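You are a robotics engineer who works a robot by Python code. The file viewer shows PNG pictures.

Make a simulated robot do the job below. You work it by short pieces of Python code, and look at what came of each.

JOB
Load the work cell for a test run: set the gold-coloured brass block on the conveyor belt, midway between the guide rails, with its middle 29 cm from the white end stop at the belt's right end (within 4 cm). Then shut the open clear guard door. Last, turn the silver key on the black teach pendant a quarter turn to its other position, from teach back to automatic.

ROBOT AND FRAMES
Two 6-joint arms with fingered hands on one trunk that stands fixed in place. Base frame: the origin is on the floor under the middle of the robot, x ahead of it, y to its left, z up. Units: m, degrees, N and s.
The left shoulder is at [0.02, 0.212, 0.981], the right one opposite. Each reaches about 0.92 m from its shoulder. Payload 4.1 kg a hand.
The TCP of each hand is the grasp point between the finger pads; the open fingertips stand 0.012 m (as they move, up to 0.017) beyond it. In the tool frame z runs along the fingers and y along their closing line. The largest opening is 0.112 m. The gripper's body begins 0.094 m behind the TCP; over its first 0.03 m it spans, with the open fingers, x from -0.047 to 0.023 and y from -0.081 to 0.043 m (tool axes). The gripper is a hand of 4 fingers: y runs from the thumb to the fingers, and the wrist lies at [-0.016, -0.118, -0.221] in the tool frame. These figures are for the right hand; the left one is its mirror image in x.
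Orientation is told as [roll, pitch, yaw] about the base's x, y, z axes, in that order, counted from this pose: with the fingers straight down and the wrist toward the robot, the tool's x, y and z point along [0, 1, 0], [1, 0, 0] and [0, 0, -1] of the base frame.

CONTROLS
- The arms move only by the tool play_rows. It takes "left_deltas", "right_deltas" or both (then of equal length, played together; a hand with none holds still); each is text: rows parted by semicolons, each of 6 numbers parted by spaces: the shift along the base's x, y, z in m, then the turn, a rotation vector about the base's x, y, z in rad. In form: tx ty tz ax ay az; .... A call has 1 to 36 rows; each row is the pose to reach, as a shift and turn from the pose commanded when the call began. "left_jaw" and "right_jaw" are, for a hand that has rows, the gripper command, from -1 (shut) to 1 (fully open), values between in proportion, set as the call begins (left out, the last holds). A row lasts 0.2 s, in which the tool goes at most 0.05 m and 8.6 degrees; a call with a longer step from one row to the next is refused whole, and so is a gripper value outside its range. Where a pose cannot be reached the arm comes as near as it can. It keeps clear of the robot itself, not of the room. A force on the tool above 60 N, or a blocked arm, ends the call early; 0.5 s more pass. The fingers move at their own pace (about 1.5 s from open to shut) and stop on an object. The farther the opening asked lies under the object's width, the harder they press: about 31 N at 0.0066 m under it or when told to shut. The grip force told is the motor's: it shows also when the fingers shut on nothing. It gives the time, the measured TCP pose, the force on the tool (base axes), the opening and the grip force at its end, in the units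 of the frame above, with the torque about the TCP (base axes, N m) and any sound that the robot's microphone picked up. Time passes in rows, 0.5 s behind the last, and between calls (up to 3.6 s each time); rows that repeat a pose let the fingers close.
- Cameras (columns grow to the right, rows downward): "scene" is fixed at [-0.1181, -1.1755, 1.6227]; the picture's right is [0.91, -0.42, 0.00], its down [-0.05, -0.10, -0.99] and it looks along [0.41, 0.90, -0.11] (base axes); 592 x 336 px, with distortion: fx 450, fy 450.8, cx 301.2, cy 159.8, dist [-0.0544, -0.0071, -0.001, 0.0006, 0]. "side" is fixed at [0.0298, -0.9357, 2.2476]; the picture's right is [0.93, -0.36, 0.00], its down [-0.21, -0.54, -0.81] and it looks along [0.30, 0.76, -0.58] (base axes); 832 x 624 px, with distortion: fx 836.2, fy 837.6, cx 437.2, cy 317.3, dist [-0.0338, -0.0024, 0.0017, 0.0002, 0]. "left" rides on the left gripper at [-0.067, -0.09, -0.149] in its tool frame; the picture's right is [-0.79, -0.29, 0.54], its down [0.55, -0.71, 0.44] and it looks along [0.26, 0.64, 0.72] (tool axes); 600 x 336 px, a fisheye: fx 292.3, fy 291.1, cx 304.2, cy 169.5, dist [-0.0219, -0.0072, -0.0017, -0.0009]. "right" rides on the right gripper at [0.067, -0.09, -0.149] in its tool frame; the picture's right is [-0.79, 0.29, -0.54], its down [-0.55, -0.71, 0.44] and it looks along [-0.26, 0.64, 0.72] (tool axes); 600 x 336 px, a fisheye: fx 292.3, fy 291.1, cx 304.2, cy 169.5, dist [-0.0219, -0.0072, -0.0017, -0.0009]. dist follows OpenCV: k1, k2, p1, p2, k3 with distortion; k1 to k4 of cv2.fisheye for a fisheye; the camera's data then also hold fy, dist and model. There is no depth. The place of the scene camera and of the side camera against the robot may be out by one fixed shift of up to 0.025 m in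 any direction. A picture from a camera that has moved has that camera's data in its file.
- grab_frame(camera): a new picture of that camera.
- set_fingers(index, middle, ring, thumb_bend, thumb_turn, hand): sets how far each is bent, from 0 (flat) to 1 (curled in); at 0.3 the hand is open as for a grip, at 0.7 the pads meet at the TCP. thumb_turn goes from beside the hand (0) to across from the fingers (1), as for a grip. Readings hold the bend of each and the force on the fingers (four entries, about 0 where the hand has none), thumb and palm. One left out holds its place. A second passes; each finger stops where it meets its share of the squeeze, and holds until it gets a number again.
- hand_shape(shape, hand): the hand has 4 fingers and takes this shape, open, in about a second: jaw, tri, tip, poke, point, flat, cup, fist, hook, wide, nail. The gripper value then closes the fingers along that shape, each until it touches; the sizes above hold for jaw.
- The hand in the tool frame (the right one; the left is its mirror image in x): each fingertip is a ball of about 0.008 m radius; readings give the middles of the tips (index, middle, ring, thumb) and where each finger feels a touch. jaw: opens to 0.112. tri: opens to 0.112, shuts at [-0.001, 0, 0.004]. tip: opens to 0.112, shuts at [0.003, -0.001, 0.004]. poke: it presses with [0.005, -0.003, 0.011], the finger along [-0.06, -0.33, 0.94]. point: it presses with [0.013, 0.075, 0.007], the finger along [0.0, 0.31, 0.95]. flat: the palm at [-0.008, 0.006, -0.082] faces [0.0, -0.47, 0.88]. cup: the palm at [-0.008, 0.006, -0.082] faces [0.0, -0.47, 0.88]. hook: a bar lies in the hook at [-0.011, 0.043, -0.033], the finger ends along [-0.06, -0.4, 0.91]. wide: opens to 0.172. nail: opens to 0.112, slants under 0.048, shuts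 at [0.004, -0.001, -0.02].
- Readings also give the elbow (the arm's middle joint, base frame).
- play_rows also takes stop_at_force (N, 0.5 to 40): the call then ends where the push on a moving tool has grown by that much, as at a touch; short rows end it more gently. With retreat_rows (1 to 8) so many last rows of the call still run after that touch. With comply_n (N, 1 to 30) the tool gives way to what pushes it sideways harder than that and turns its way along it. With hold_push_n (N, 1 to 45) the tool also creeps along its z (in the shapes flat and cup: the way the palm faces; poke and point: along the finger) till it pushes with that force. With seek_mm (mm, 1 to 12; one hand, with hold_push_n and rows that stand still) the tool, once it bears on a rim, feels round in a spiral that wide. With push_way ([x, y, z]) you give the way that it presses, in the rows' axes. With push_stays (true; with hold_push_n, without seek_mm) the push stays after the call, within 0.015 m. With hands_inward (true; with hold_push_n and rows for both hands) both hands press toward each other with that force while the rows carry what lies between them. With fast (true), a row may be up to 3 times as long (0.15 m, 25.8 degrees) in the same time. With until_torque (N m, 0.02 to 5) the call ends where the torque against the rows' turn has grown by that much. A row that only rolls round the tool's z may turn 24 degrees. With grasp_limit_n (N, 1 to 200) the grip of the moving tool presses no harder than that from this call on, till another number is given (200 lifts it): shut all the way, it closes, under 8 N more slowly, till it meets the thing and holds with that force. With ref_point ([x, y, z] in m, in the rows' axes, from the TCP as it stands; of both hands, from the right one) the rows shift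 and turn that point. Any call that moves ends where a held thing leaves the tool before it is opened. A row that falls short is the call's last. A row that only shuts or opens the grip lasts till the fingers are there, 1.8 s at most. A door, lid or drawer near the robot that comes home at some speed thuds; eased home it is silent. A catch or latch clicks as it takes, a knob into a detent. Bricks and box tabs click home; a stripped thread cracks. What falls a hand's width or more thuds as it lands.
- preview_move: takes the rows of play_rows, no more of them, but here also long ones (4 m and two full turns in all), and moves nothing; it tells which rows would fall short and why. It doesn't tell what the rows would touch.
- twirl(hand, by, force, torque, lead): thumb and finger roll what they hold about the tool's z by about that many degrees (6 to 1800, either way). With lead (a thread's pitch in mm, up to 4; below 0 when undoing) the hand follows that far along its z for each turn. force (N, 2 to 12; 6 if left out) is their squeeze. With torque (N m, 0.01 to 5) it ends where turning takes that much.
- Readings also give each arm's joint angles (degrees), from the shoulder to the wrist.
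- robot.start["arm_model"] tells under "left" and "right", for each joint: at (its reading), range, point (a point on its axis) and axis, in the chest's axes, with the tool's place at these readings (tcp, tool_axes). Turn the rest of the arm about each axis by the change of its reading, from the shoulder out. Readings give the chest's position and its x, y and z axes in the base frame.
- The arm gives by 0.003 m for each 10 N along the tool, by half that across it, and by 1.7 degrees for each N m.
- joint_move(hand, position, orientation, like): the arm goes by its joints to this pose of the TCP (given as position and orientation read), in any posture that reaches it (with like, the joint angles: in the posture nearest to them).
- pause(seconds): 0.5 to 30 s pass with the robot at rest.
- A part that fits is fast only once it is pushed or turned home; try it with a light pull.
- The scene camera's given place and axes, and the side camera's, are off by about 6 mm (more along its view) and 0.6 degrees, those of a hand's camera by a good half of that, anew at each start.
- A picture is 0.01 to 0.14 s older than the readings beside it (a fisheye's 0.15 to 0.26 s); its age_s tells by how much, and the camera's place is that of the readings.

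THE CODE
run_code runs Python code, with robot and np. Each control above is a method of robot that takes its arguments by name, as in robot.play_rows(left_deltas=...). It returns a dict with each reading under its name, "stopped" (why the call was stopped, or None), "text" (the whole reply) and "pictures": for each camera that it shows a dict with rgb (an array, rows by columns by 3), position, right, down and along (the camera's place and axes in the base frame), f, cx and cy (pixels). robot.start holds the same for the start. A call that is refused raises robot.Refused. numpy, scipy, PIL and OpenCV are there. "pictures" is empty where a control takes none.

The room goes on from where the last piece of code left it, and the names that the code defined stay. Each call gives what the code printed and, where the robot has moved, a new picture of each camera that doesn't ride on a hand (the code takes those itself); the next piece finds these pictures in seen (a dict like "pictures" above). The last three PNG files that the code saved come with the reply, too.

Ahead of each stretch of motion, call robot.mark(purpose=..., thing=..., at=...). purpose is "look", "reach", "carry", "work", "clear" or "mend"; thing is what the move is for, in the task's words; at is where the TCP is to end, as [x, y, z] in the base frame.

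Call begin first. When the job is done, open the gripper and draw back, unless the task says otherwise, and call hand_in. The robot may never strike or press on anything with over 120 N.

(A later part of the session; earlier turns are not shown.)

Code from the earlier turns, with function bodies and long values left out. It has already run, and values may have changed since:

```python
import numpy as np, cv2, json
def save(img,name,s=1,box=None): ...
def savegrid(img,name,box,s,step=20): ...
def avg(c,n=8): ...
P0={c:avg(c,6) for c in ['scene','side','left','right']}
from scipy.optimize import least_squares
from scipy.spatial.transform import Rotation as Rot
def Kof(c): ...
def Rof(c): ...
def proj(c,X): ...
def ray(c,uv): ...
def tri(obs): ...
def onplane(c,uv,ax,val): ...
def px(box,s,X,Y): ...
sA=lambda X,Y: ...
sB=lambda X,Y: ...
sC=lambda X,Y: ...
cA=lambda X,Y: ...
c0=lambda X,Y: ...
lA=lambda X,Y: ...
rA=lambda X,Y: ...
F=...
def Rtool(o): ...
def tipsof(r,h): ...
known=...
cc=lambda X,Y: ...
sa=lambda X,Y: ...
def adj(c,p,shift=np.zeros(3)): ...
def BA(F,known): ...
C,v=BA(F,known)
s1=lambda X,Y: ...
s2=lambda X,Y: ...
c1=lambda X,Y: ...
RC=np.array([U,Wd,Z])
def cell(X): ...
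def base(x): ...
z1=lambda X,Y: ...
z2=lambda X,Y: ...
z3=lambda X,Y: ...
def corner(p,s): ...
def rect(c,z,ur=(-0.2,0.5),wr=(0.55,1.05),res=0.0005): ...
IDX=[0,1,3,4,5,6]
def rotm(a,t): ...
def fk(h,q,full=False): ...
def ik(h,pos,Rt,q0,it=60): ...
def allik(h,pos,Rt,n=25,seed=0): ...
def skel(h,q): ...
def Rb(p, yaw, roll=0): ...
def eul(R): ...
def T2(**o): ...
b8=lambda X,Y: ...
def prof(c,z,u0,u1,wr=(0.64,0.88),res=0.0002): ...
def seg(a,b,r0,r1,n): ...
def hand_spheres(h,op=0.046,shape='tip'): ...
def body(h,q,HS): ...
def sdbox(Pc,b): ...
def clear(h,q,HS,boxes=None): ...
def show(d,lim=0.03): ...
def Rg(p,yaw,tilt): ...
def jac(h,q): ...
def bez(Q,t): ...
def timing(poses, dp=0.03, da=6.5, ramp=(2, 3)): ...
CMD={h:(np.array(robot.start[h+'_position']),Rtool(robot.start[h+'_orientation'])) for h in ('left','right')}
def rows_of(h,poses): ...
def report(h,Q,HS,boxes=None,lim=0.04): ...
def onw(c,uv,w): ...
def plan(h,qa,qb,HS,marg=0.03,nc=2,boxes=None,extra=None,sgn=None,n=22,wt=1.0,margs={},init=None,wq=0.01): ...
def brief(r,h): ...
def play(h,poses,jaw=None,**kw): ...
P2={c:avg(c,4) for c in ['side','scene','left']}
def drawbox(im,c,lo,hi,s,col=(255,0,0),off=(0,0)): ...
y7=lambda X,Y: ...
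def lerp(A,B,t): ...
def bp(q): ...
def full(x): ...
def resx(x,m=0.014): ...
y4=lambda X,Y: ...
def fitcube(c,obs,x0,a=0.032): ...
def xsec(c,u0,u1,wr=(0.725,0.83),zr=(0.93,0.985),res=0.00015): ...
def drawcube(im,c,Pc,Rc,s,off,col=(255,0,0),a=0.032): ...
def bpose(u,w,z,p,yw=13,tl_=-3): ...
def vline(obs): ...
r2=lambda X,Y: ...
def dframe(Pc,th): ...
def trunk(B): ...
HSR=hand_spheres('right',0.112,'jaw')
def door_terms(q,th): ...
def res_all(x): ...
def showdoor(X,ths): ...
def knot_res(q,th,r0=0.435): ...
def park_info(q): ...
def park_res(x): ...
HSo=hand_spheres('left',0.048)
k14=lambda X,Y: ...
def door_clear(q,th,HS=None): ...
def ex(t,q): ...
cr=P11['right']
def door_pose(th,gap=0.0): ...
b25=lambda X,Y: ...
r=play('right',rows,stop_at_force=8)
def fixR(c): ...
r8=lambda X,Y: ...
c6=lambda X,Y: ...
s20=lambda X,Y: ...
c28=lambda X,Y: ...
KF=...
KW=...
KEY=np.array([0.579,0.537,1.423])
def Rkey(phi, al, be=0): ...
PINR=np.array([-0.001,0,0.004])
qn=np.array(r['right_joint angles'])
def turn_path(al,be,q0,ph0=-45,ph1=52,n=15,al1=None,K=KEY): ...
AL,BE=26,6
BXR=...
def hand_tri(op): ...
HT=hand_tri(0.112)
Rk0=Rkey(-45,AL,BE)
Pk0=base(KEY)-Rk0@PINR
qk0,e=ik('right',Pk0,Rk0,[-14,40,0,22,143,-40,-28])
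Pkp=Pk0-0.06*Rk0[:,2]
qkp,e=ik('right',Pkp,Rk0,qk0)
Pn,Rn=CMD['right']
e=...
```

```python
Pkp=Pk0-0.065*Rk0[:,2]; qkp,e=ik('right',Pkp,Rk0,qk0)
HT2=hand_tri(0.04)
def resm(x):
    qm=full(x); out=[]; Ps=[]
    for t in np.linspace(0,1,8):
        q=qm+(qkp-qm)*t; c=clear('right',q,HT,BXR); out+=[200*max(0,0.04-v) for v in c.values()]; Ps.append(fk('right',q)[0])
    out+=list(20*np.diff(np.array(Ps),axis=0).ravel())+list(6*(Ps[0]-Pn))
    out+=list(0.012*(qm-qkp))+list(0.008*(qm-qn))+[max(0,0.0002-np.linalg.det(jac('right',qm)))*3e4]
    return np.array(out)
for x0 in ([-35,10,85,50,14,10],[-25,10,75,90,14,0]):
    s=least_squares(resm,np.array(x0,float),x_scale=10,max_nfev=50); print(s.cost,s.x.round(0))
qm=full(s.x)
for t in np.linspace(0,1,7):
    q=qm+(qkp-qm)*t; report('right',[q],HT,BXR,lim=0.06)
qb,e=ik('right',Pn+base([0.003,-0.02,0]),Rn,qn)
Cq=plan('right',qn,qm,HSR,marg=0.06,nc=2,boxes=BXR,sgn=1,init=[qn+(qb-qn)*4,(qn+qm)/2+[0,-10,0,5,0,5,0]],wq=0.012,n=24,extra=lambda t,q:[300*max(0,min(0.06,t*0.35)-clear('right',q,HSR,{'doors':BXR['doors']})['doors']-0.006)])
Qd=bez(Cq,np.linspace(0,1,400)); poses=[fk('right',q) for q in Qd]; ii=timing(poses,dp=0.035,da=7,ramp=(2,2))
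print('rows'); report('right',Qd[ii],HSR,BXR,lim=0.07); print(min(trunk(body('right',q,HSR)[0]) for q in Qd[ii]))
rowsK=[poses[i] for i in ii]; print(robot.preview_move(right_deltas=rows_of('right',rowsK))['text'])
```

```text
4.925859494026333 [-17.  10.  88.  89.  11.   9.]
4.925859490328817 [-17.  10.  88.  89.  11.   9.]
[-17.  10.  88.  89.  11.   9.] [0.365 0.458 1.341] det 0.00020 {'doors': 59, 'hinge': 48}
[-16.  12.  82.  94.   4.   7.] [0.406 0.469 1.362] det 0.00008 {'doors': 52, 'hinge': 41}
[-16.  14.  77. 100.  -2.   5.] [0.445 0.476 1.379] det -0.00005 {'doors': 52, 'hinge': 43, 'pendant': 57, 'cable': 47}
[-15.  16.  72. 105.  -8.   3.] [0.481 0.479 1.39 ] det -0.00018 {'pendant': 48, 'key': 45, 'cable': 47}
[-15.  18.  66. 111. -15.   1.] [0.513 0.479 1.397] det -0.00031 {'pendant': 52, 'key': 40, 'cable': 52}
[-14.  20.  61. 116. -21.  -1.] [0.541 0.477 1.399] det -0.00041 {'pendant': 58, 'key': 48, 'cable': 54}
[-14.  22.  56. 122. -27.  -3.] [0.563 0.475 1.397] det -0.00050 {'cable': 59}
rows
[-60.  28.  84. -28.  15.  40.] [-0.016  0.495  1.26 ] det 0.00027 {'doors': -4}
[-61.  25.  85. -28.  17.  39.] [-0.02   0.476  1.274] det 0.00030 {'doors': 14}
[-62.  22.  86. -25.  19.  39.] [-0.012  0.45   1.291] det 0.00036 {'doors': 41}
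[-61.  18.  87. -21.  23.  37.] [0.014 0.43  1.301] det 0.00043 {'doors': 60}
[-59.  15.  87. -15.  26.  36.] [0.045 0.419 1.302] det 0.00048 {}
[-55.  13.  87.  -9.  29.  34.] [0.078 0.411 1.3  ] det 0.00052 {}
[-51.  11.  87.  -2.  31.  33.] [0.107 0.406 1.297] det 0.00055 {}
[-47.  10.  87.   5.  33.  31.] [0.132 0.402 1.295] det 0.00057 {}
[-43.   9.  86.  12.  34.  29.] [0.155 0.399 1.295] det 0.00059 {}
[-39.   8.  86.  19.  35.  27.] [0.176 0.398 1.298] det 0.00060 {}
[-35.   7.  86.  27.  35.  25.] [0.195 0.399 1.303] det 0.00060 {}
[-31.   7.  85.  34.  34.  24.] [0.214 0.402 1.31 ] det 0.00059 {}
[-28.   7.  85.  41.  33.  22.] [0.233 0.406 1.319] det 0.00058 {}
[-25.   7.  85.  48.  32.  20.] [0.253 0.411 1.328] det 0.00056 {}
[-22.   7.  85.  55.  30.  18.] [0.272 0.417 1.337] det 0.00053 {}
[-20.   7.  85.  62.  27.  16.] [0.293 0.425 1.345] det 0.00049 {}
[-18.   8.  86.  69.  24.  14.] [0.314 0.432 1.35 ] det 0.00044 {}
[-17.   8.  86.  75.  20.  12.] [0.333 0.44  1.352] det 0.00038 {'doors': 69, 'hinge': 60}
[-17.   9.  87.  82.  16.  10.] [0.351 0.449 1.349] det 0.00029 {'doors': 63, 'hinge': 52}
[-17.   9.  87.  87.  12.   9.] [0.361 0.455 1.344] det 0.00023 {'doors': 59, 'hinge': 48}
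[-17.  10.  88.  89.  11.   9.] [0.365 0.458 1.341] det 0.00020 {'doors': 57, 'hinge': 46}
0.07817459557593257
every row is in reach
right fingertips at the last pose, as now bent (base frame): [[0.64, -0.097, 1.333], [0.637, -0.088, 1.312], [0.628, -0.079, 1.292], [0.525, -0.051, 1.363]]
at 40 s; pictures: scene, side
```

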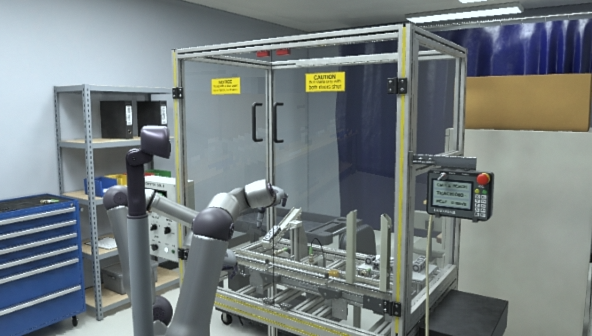

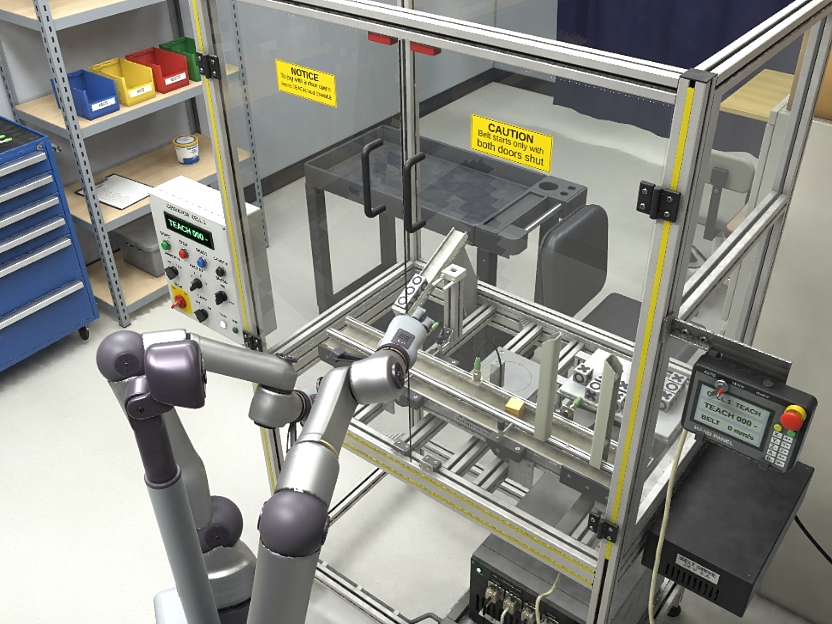

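```python
robot.mark(purpose='reach',thing='silver key',at=Pk0.round(3).tolist())
r=play('right',rowsK)
qn=np.array(r['right_joint angles'])
if not r['stopped'] and np.abs(qn-qm).max()<10:
    r=robot.hand_shape(shape='tri',hand='right'); print(r['right_fingertips'],r['right_opening'])
    r=robot.joint_move(hand='right',position=Pkp.round(4).tolist(),orientation=eul(Rk0).round(2).tolist(),like=qkp.round(1).tolist())
    CMD['right']=(Pkp,Rk0); brief(r,'right'); print(qkp.round(1))
    P14={c:avg(c,6) for c in ['side','scene','right']}
    save(P14['right']['rgb'],'a.png',2)
    savegrid(P14['side']['rgb'],'b.png',(600,300,832,540),4,20)
```

```text
t 44.8 stopped None
right cell [0.3658 0.4575 1.3411] pos [0.5811, -0.0738, 1.3411] ori [108.1, 19.2, -21.0] F [0.2, -0.4, 0.7] T [-0.03, -0.02, 0.0] open 0.112 grip 0.2
q [-17.1, 9.4, 0.0, 87.5, 86.8, 10.3, 10.3] ff [0.0, 0.0, 0.0, 0.0, 0.1, 0.0] tips [[0.0127, 0.0642, 0.0038], [-0.0104, 0.0634, 0.0039], [-0.0338, 0.0648, -0.0001], [0.0004, -0.0635, 0.0018]]
right joints allow a turn about the tool's z of [0.0, 0.0]
[[0.0127, 0.0642, 0.0038], [-0.0104, 0.0634, 0.0039], [-0.0275, -0.0198, -0.0409], [0.0004, -0.0635, 0.0018]] 0.1118
t 47.1 stopped None
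right cell [0.5622 0.475  1.3969] pos [0.6984, -0.2324, 1.3969] ori [121.0, 42.2, -51.2] F [0.2, -0.1, 0.3] T [-0.02, -0.03, 0.04] open 0.1118 grip 0.1
q [-13.5, 21.7, 0.0, 55.8, 122.5, -27.2, -4.0] ff [0.0, 0.0, 0.0, 0.1, 0.1, 0.1] tips [[0.0127, 0.0642, 0.0038], [-0.0104, 0.0634, 0.0039], [-0.0268, -0.0215, -0.0447], [0.0004, -0.0635, 0.0018]]
[-13.6  21.7   0.   55.9 121.8 -27.3  -3.3]
at 47 s; pictures: scene, side, a.png, b.png
```

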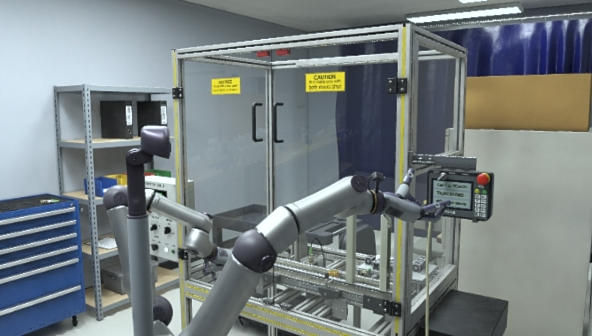

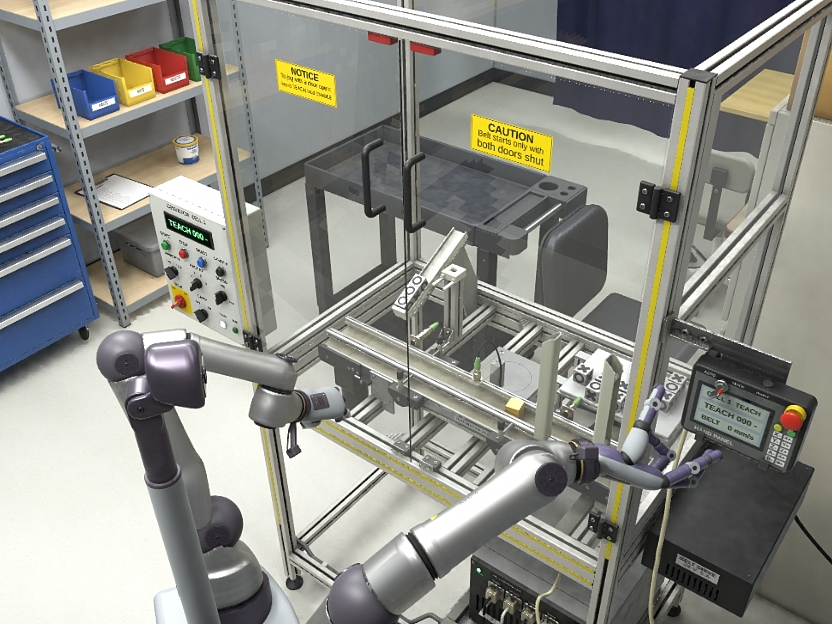

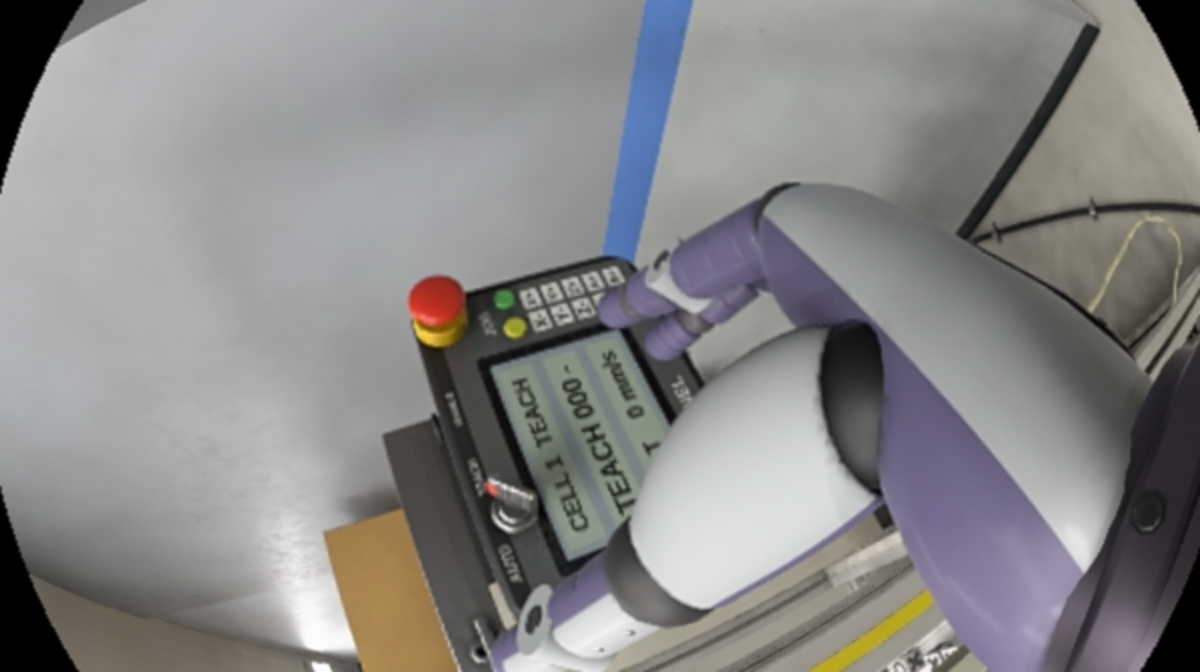

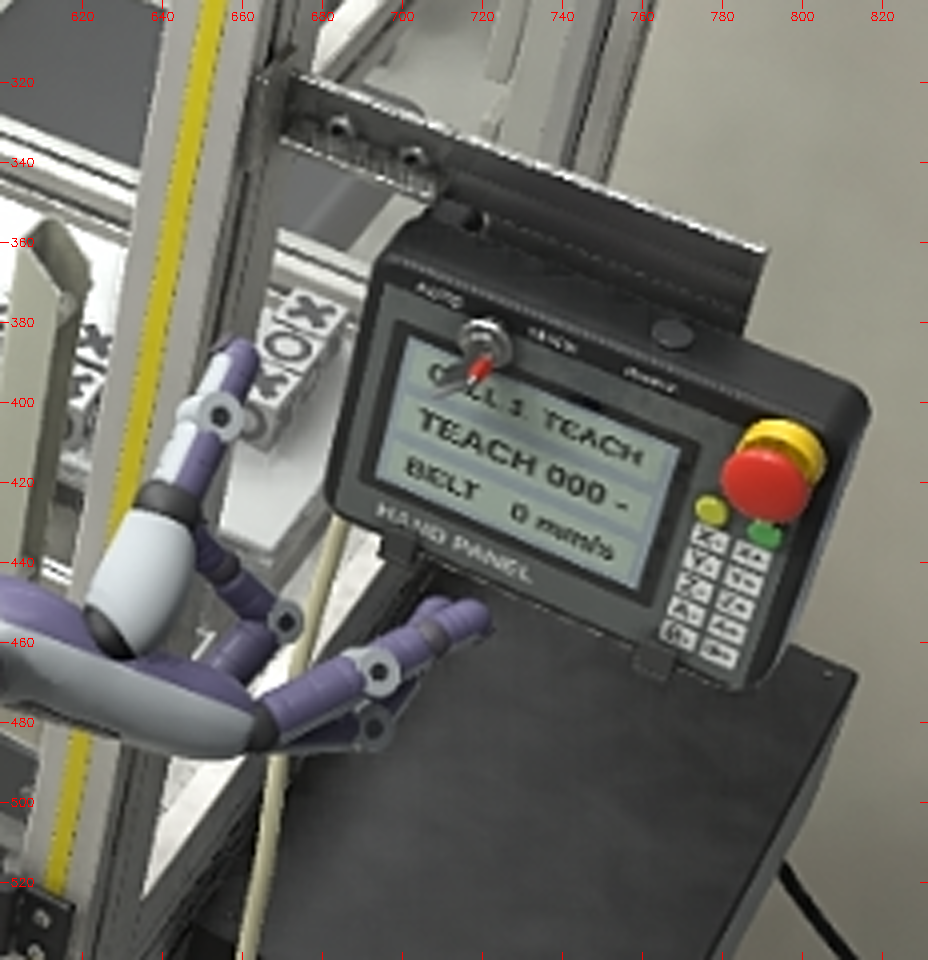

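```python
savegrid(P14['right']['rgb'],'a.png',(230,225,285,280),18,10)
savegrid(P14['right']['rgb'],'b.png',(200,130,345,290),7,10)
savegrid(P14['scene']['rgb'],'c.png',(395,160,465,225),15,10)
tp=tipsof(r,'right')
print(proj(C['side'],tp),proj(C['scene'],tp),proj(P14['right'],tp),proj(fixR(P14['right']),tp))
print(proj(P14['right'],base(list(KW.values()))),proj(fixR(P14['right']),base(list(KW.values()))))
```

```text
[[716.979  455.6669]
 [707.9382 454.122 ]
 [645.6403 433.1663]
 [658.039  390.7227]] [[447.96   202.2705]
 [443.1621 206.127 ]
 [407.8469 195.3062]
 [410.9164 171.0186]] [[312.5963 154.7274]
 [335.377  172.155 ]
 [379.743  265.7091]
 [268.8701 325.1606]] [[311.6832 153.7217]
 [334.6939 171.457 ]
 [380.2502 267.2689]
 [267.3223 327.335 ]]
[[290.2399 286.1098]
 [248.2027 191.2603]
 [312.3464 171.939 ]
 [358.926  255.3605]
 [260.8051 172.4597]
 [254.7276 157.825 ]
 [249.3783 246.249 ]
 [272.4983 254.6907]
 [261.3479 261.3778]] [[288.6185 286.4627]
 [246.2036 190.3327]
 [311.0339 170.9263]
 [357.9757 255.4244]
 [258.9765 171.3264]
 [252.8702 156.5034]
 [247.3524 246.3045]
 [270.7649 254.9072]
 [259.4283 261.4322]]
at 47 s; pictures: a.png, b.png, c.png
```

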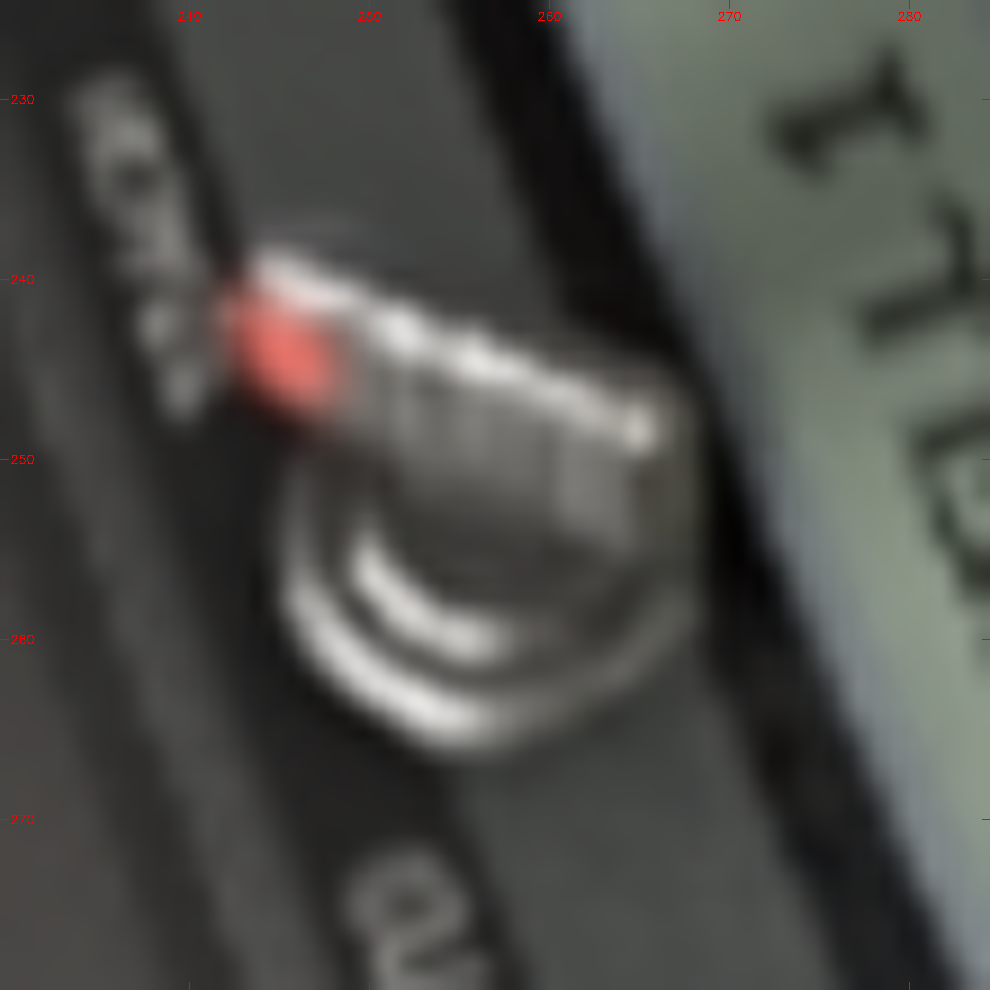

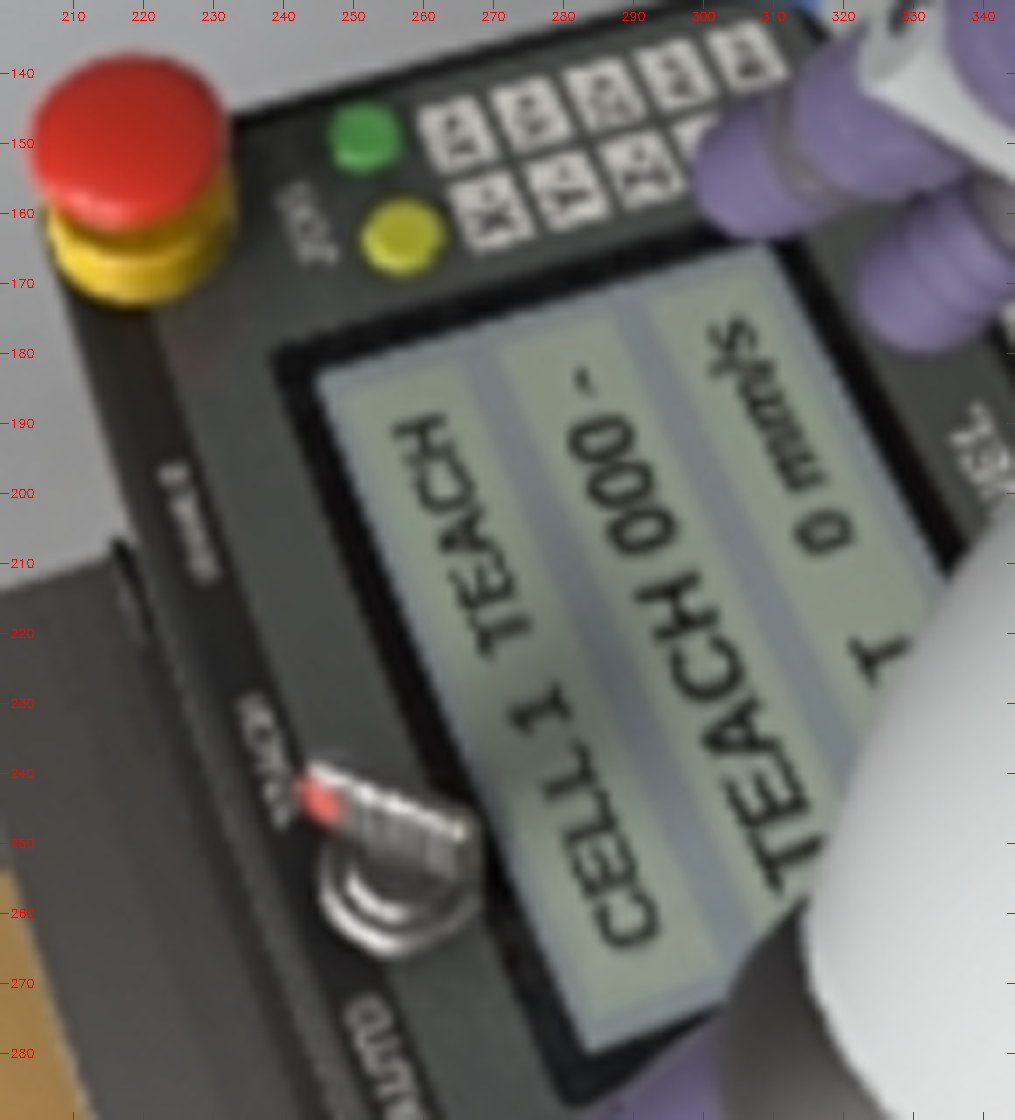

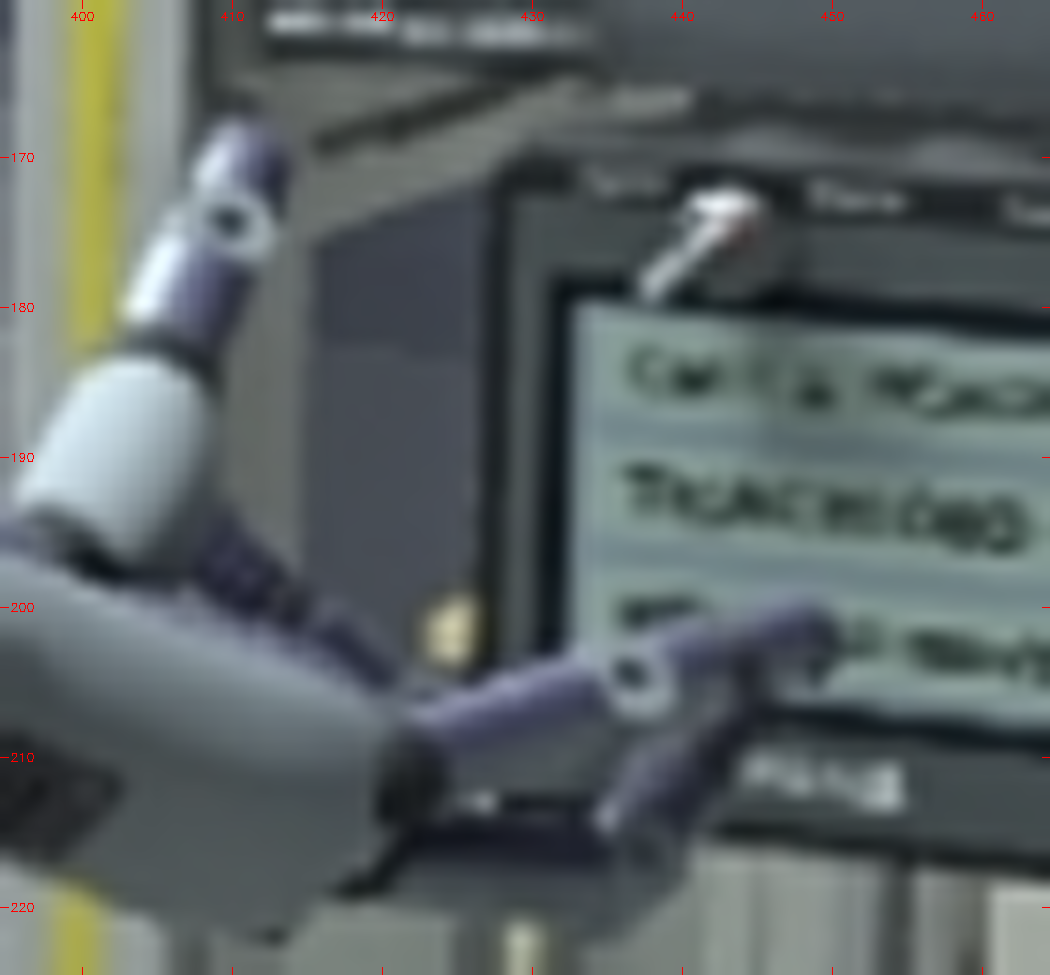

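```python
k18=lambda X,Y:px((230,225),18,X,Y); k7=lambda X,Y:px((200,130),7,X,Y); c15=lambda X,Y:px((395,160),15,X,Y); s4=lambda X,Y:px((600,300),4,X,Y)
RAW={'side':P0['side'],'scene':P0['scene'],'left':P0['left'],'right':P0['right'],'r':cr,'r2':P14['right'],'l2':P2['left']}
G={k:dict(F[k]) for k in ('bolt1','bolt2','brk_bolt','brk_top','plate_tl','post2_bot','post2_botL','led','not_tl','not_bl','Lh_top')}
for k in KF: G[k]=dict(KF[k])
G['TL']['r2']=k7(590,1054); G['TR']['r2']=k7(314,373); G['BR']['r2']=k7(766,240); G['yellow']['r2']=k7(403,235); G['green']['r2']=k7(365,135)
G['bow_hi']['r2']=k18(262,262); G['bow_lo']['r2']=k18(660,432); G['bezel']['r2']=k18(490,545)
known2=known+[('side',tp[0],s4(468,618)),('side',tp[1],s4(436,613)),('side',tp[3],s4(239,356)),('scene',tp[0],c15(800,633)),('scene',tp[3],c15(242,160)),('r2',tp[0],k7(762,172)),('r2',tp[1],k7(920,293))]
def mount(c,p):
    c=dict(c); R=Rof(c); c['position']=np.array(c['position'])+R.T@p[:3]; R2=Rot.from_rotvec(p[3:]).as_matrix()@R
    c['right'],c['down'],c['along']=R2; return c
def cams2(v):
    D={'side':adj(RAW['side'],v[3:9],v[:3]),'scene':adj(RAW['scene'],v[9:15],v[:3]),'left':mount(RAW['left'],v[15:21])}
    for k in ('right','r','r2'): D[k]=mount(RAW[k],v[21:27])
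    return D
keys=list(G); D0=cams2(np.zeros(27)); X0=[tri([(D0[c],np.array(uv)) for c,uv in G[k].items()])[0] for k in keys]
def res2(v):
    D=cams2(v); o=[v[:3]/0.012]
    for i in range(4):
        s_=(0.004,np.radians(0.4)) if i<2 else (0.0025,np.radians(0.3))
        o+=[v[3+6*i:6+6*i]/s_[0],v[6+6*i:9+6*i]/s_[1]]
    for c,X,uv in known2: o.append((proj(D[c],X)[0]-uv)/(2.0 if c=='r2' else 0.7))
    for j,k in enumerate(keys):
        for c,uv in G[k].items(): o.append((proj(D[c],v[27+3*j:30+3*j])[0]-uv)/(0.8 if c in('r','r2') else 0.5))
    return np.concatenate(o)
s=least_squares(res2,np.concatenate([np.zeros(27)]+X0),loss='soft_l1'); v2=s.x; D=cams2(v2)
print(v2[:3]); print(v2[3:27].reshape(4,6)*[1,1,1,57.3,57.3,57.3])
for k in KF:
    X,rs=tri([(D[c],np.array(uv)) for c,uv in G[k].items()]); KW[k]=cell(X); print(k,cell(X),rs.round(1))
for c,X,uv in known2[-7:]: print(c,(proj(D[c],X)[0]-uv).round(1))
```

```text
[ 0.0031  0.0002 -0.0221]
[[-0.0005 -0.0014 -0.0007  0.0392  0.0508 -0.3023]
 [ 0.0008  0.0015 -0.0005  0.3589 -0.1635 -0.2008]
 [ 0.0003 -0.0027 -0.0012 -0.3664 -0.0329 -0.2265]
 [ 0.0016  0.0011  0.0021  0.4113 -0.3849 -0.3804]]
TL [0.5508 0.5586 1.4085] [-0.5  0.   0.3 -0.  -0.4 -1.1  0.5  0.1]
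TR [0.6562 0.5587 1.4065] [-0.1  0.6 -0.2  0.6  0.4 -0.3 -0.4  0.7]
BR [0.6556 0.5618 1.3333] [-0.3  0.4  0.1 -0.3  0.5 -0.3 -0.2  0.4]
BL [0.5499 0.5608 1.3345] [-0.3 -0.2  0.  -0.6  0.7 -0.1]
yellow [0.673  0.557  1.3866] [-0.2  1.  -0.   0.3  0.4 -0.3 -0.5  0.9]
green [0.6929 0.5569 1.3858] [-0.2  0.9  0.1  0.4  0.6 -0.1 -0.7  0.9]
bow_hi [0.5866 0.5225 1.429 ] [ 0.2  0.1 -0.8 -0.1  0.3 -0.2 -0.   0.1]
bow_lo [0.5731 0.5226 1.4154] [-0.2 -0.5 -0.7 -0.3  0.  -0.7  0.3 -0.3]
bezel [0.5803 0.5543 1.4221] [-0.2  0.  -0.2 -0.6  0.9 -0.3 -0.1  0.3]
side [ 1.8 -0.3]
side [ 0.6 -0.4]
side [-0.4  0.1]
scene [0.4 0.1]
scene [0.3 0.4]
r2 [ 0.1 -3.1]
r2 [ 0.7 -2.9]
at 47 s; pictures: none, as the robot has not moved
```

```python
KEY=np.array([0.580,0.5335,1.4222])
PINR=np.array([-0.0015,0,0.0035])
Pk0=base(KEY)-Rk0@PINR
qk0,e=ik('right',Pk0,Rk0,qk0); print(qk0.round(0),e)
A=CMD['right']; B=(Pk0-0.012*Rk0[:,2],Rk0)
rows=[lerp(A,B,t) for t in (0.08,0.22,0.4,0.58,0.75,0.88,0.96,1.0)]
pv=robot.preview_move(right_deltas=rows_of('right',rows+[(Pk0,Rk0)])); print(pv['text'])
if 'every row is in reach' in pv['text']:
    robot.mark(purpose='reach',thing='silver key',at=Pk0.round(3).tolist())
    r=play('right',rows,jaw=-0.6)
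    P15={c:avg(c,6) for c in ['side','scene','right']}
    savegrid(P15['right']['rgb'],'a.png',(240,170,340,270),10,10)
    savegrid(P15['side']['rgb'],'b.png',(680,360,760,440),12,10)
    savegrid(P15['scene']['rgb'],'c.png',(415,155,465,200),20,10)
    tp2=tipsof(r,'right'); print(cell(tp2))
```

```text
[-13.  37.   0.  27. 140. -36. -24.] 4.59183581537065e-07
every row is in reach
right fingertips at the last pose, as now bent (base frame): [[0.787, -0.264, 1.389], [0.788, -0.247, 1.373], [0.706, -0.198, 1.402], [0.727, -0.182, 1.465]]
t 49.2 stopped None
right cell [0.5772 0.5177 1.418 ] pos [0.7426, -0.2229, 1.418] ori [121.1, 42.1, -51.1] F [0.1, 0.5, 0.4] T [-0.04, 0.01, 0.0] open 0.0223 grip 0.0
q [-12.9, 32.9, 0.0, 34.9, 136.2, -32.9, -19.6] ff [0.1, 0.0, 0.0, 0.0, 0.0, 0.0] tips [[0.0072, 0.0153, 0.0031], [-0.0111, 0.0148, 0.0026], [-0.0269, -0.0226, -0.0467], [0.0007, -0.0136, -0.0001]]
right joints allow a turn about the tool's z of [20.0, -190.0]
[[0.5937 0.5188 1.4135]
 [0.5816 0.5263 1.402 ]
 [0.5326 0.4855 1.3982]
 [0.5676 0.516  1.4275]]
at 49 s; pictures: scene, side, a.png, b.png, c.png
```

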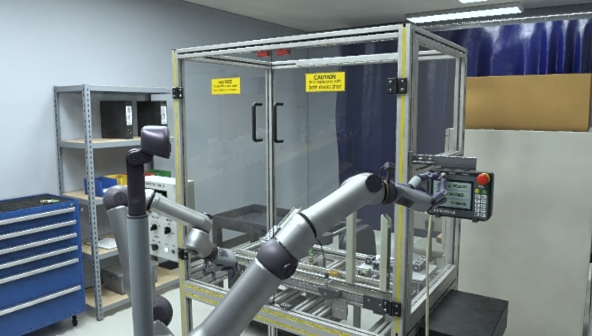

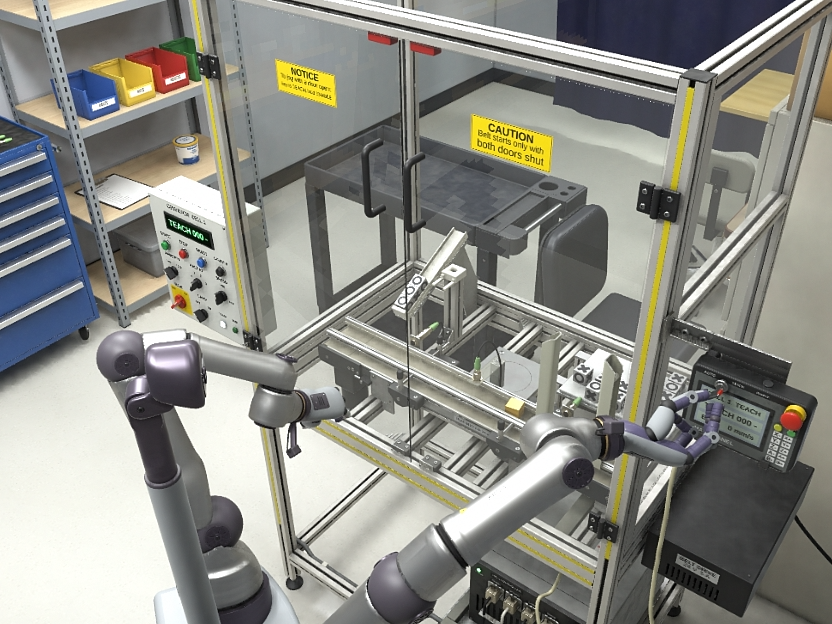

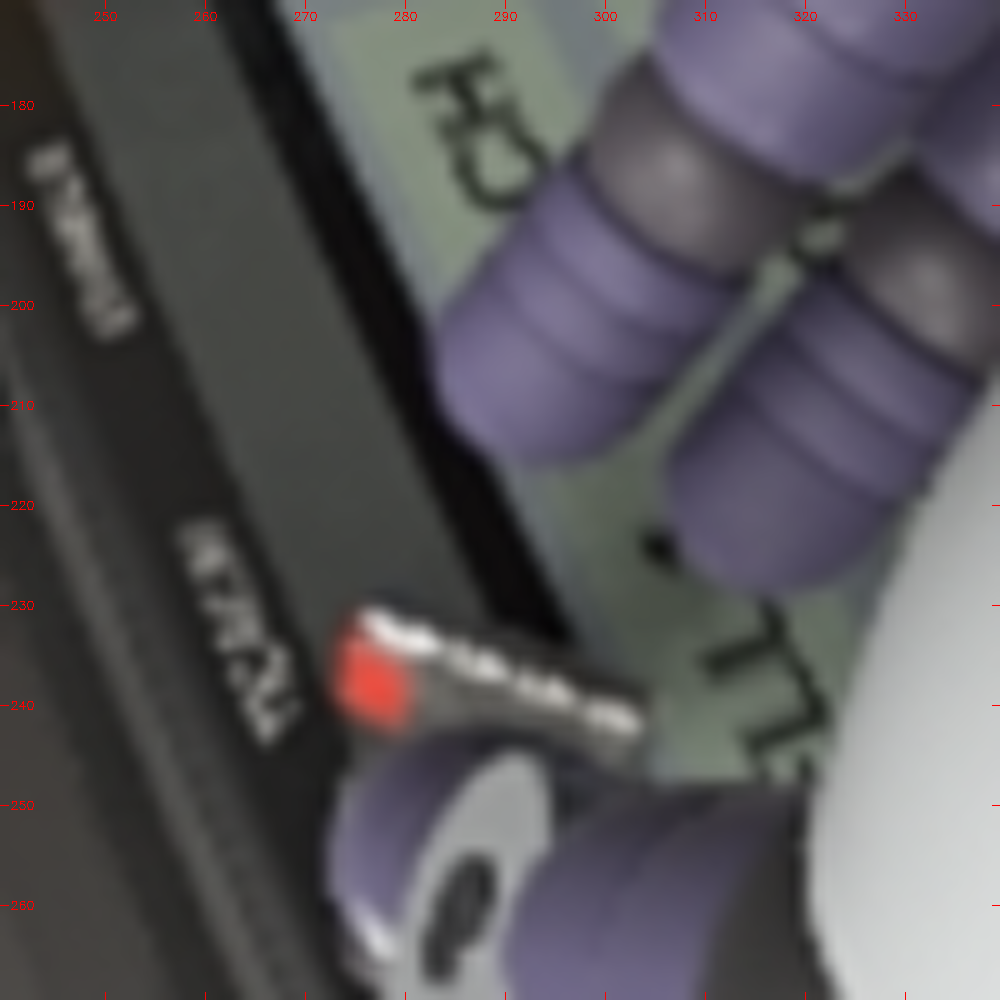

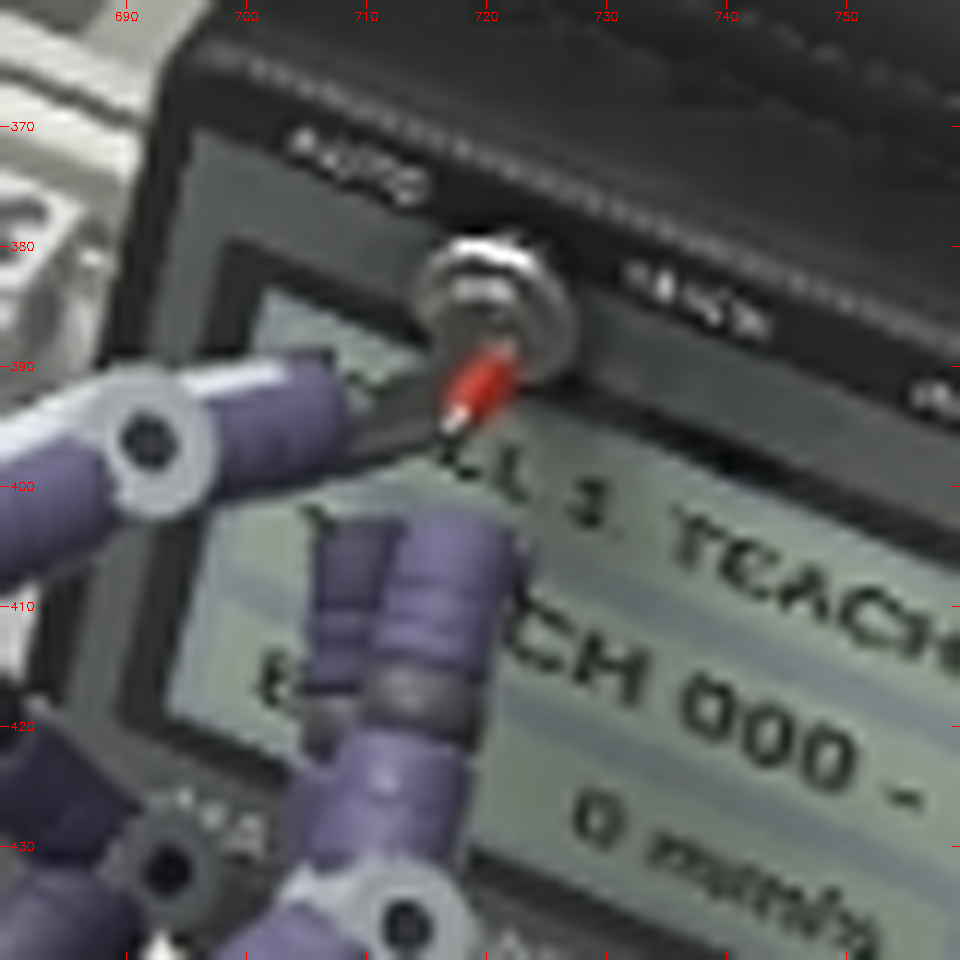

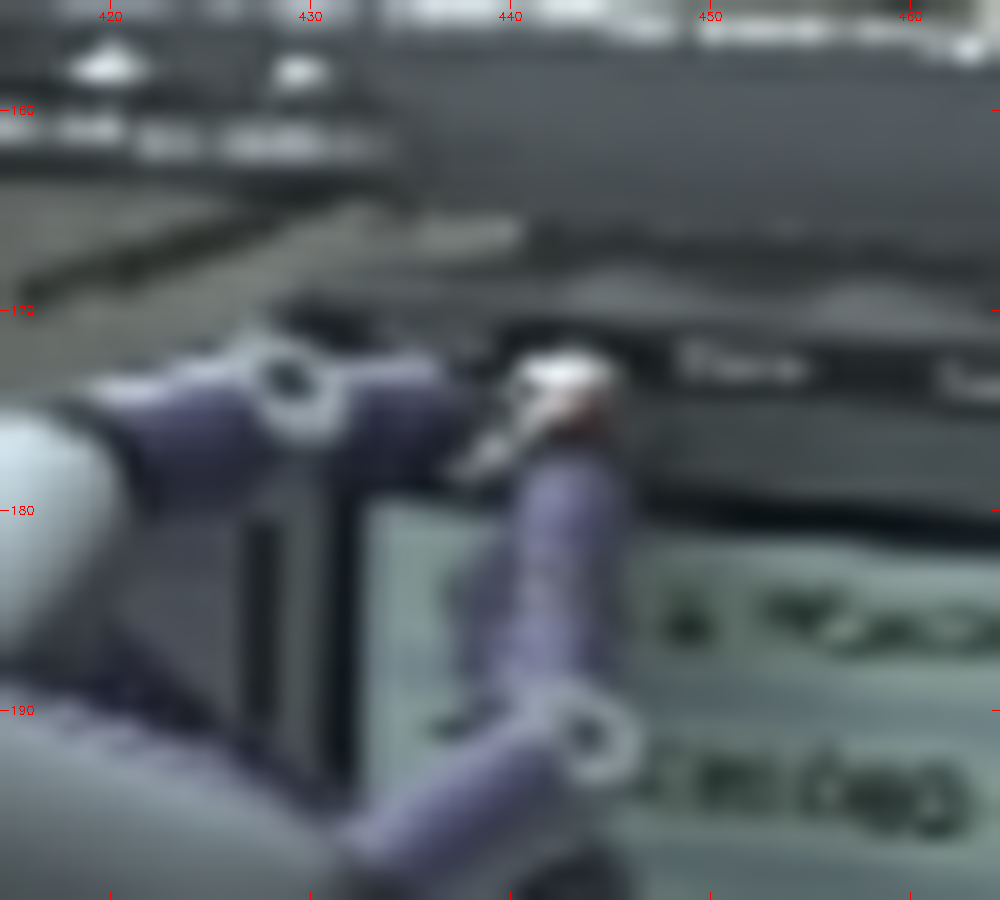

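```python
h10=lambda X,Y:px((240,170),10,X,Y); s12=lambda X,Y:px((680,360),12,X,Y); c20=lambda X,Y:px((415,155),20,X,Y)
D['r3']=mount(P15['right'],v2[21:27])
for k,o,ref in (('index',dict(r3=h10(545,355),side=s12(460,568),scene=c20(570,505)),tp2[0]),('thumb',dict(r3=h10(435,850),side=s12(292,412),scene=c20(425,405)),tp2[3])):
    X,rs=tri([(D[c],np.array(uv)) for c,uv in o.items()]); print(k,cell(X),cell(ref),rs.round(1))
print('pred tips in hand cam',(proj(D['r3'],tp2)-(240,170)+0.5)*10)
for k,uv in (('bow_hi',h10(368,620)),('bow_lo',h10(635,722))):
    X,rs=tri([(D[c],np.array(u_)) for c,u_ in dict(G[k],r3=uv).items()]); print(k,cell(X),rs.round(1))
```

```text
index [0.5924 0.5163 1.4134] [0.5937 0.5188 1.4135] [-0.2  0.  -0.2 -0.1  0.2  0.7]
thumb [0.5657 0.5172 1.4321] [0.5676 0.516  1.4275] [ 1.  -2.2 -1.  -4.3 -1.8 -1.8]
pred tips in hand cam [[ 531.075   356.7348]
 [ 752.3157  497.105 ]
 [1358.0678  935.808 ]
 [ 502.6972  767.4924]]
bow_hi [0.5853 0.5259 1.4289] [ 0.3 -1.4 -0.9 -0.2 -0.1  0.5  1.   2.9 -0.6 -3.2]
bow_lo [0.5719 0.5259 1.4155] [-0.1 -2.1 -0.8 -0.5 -0.5 -0.2  0.9  2.5 -0.1 -3.1]
at 49 s; pictures: none, as the robot has not moved
```

```python
KEY=np.array([0.5797,0.5355,1.4222]); Pk0=base(KEY)-Rk0@PINR
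qk0,e=ik('right',Pk0,Rk0,qk0); print(qk0.round(0),e)
A=CMD['right']; rows=[lerp(A,(Pk0,Rk0),t) for t in (0.35,0.75,1.0)]
pv=robot.preview_move(right_deltas=rows_of('right',rows)); print(pv['text'])
if 'every row is in reach' in pv['text']:
    r=play('right',rows,stop_at_force=5)
    if not r['stopped']:
        r=play('right',[CMD['right']],jaw=-1,grasp_limit_n=18)
    P16={c:avg(c,5) for c in ['side','scene','right']}
    savegrid(P16['right']['rgb'],'a.png',(240,170,340,270),10,10)
    savegrid(P16['side']['rgb'],'b.png',(680,360,760,440),12,10)
    print(cell(tipsof(r,'right')))
```

```text
[-13.  38.   0.  26. 140. -36. -24.] 2.263175369862232e-07
every row is in reach
right fingertips at the last pose, as now bent (base frame): [[0.765, -0.231, 1.417], [0.766, -0.217, 1.406], [0.705, -0.197, 1.402], [0.751, -0.211, 1.432]]
t 50.2 stopped None
right cell [0.5785 0.5306 1.4216] pos [0.7543, -0.2173, 1.4216] ori [120.9, 42.2, -51.2] F [0.0, -0.2, 0.0] T [-0.03, -0.02, -0.01] open 0.0231 grip 0.1
q [-12.9, 37.4, 0.0, 26.4, 140.2, -36.0, -24.5] ff [0.1, 0.1, 0.0, 0.0, 0.1, 0.0] tips [[0.0082, 0.0195, 0.0033], [-0.0109, 0.0188, 0.0055], [-0.0269, -0.021, -0.0445], [0.0001, -0.0199, 0.0028]]
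right joints allow a turn about the tool's z of [10.0, -170.0]
t 51.7 stopped None
right cell [0.5787 0.5306 1.4221] pos [0.7544, -0.2175, 1.4221] ori [120.9, 42.1, -51.3] F [2.9, -0.9, -0.1] T [-0.04, 0.02, -0.05] open 0.003 grip 17.6
q [-12.9, 37.5, 0.0, 26.2, 140.2, -36.0, -24.5] ff [6.3, 7.6, 0.0, 0.0, 13.1, 0.0] tips [[0.0076, 0.0095, 0.0038], [-0.0106, 0.0092, 0.0052], [-0.0272, -0.0229, -0.0497], [0.0008, -0.0075, 0.003]]
left_mean force [-0.02, -0.23, -0.12]
right_mean force [0.6, -0.43, -0.36]
right_touch [[0.0065, 0.0036, 0.0049], [-0.0115, 0.0031, 0.0053], None, [0.0, 0.0, 0.0019]]
right joints allow a turn about the tool's z of [10.0, -170.0]
[[0.5914 0.5316 1.422 ]
 [0.5799 0.5407 1.4112]
 [0.533  0.4958 1.4012]
 [0.5744 0.5322 1.4288]]
at 52 s; pictures: scene, side, a.png, b.png
```

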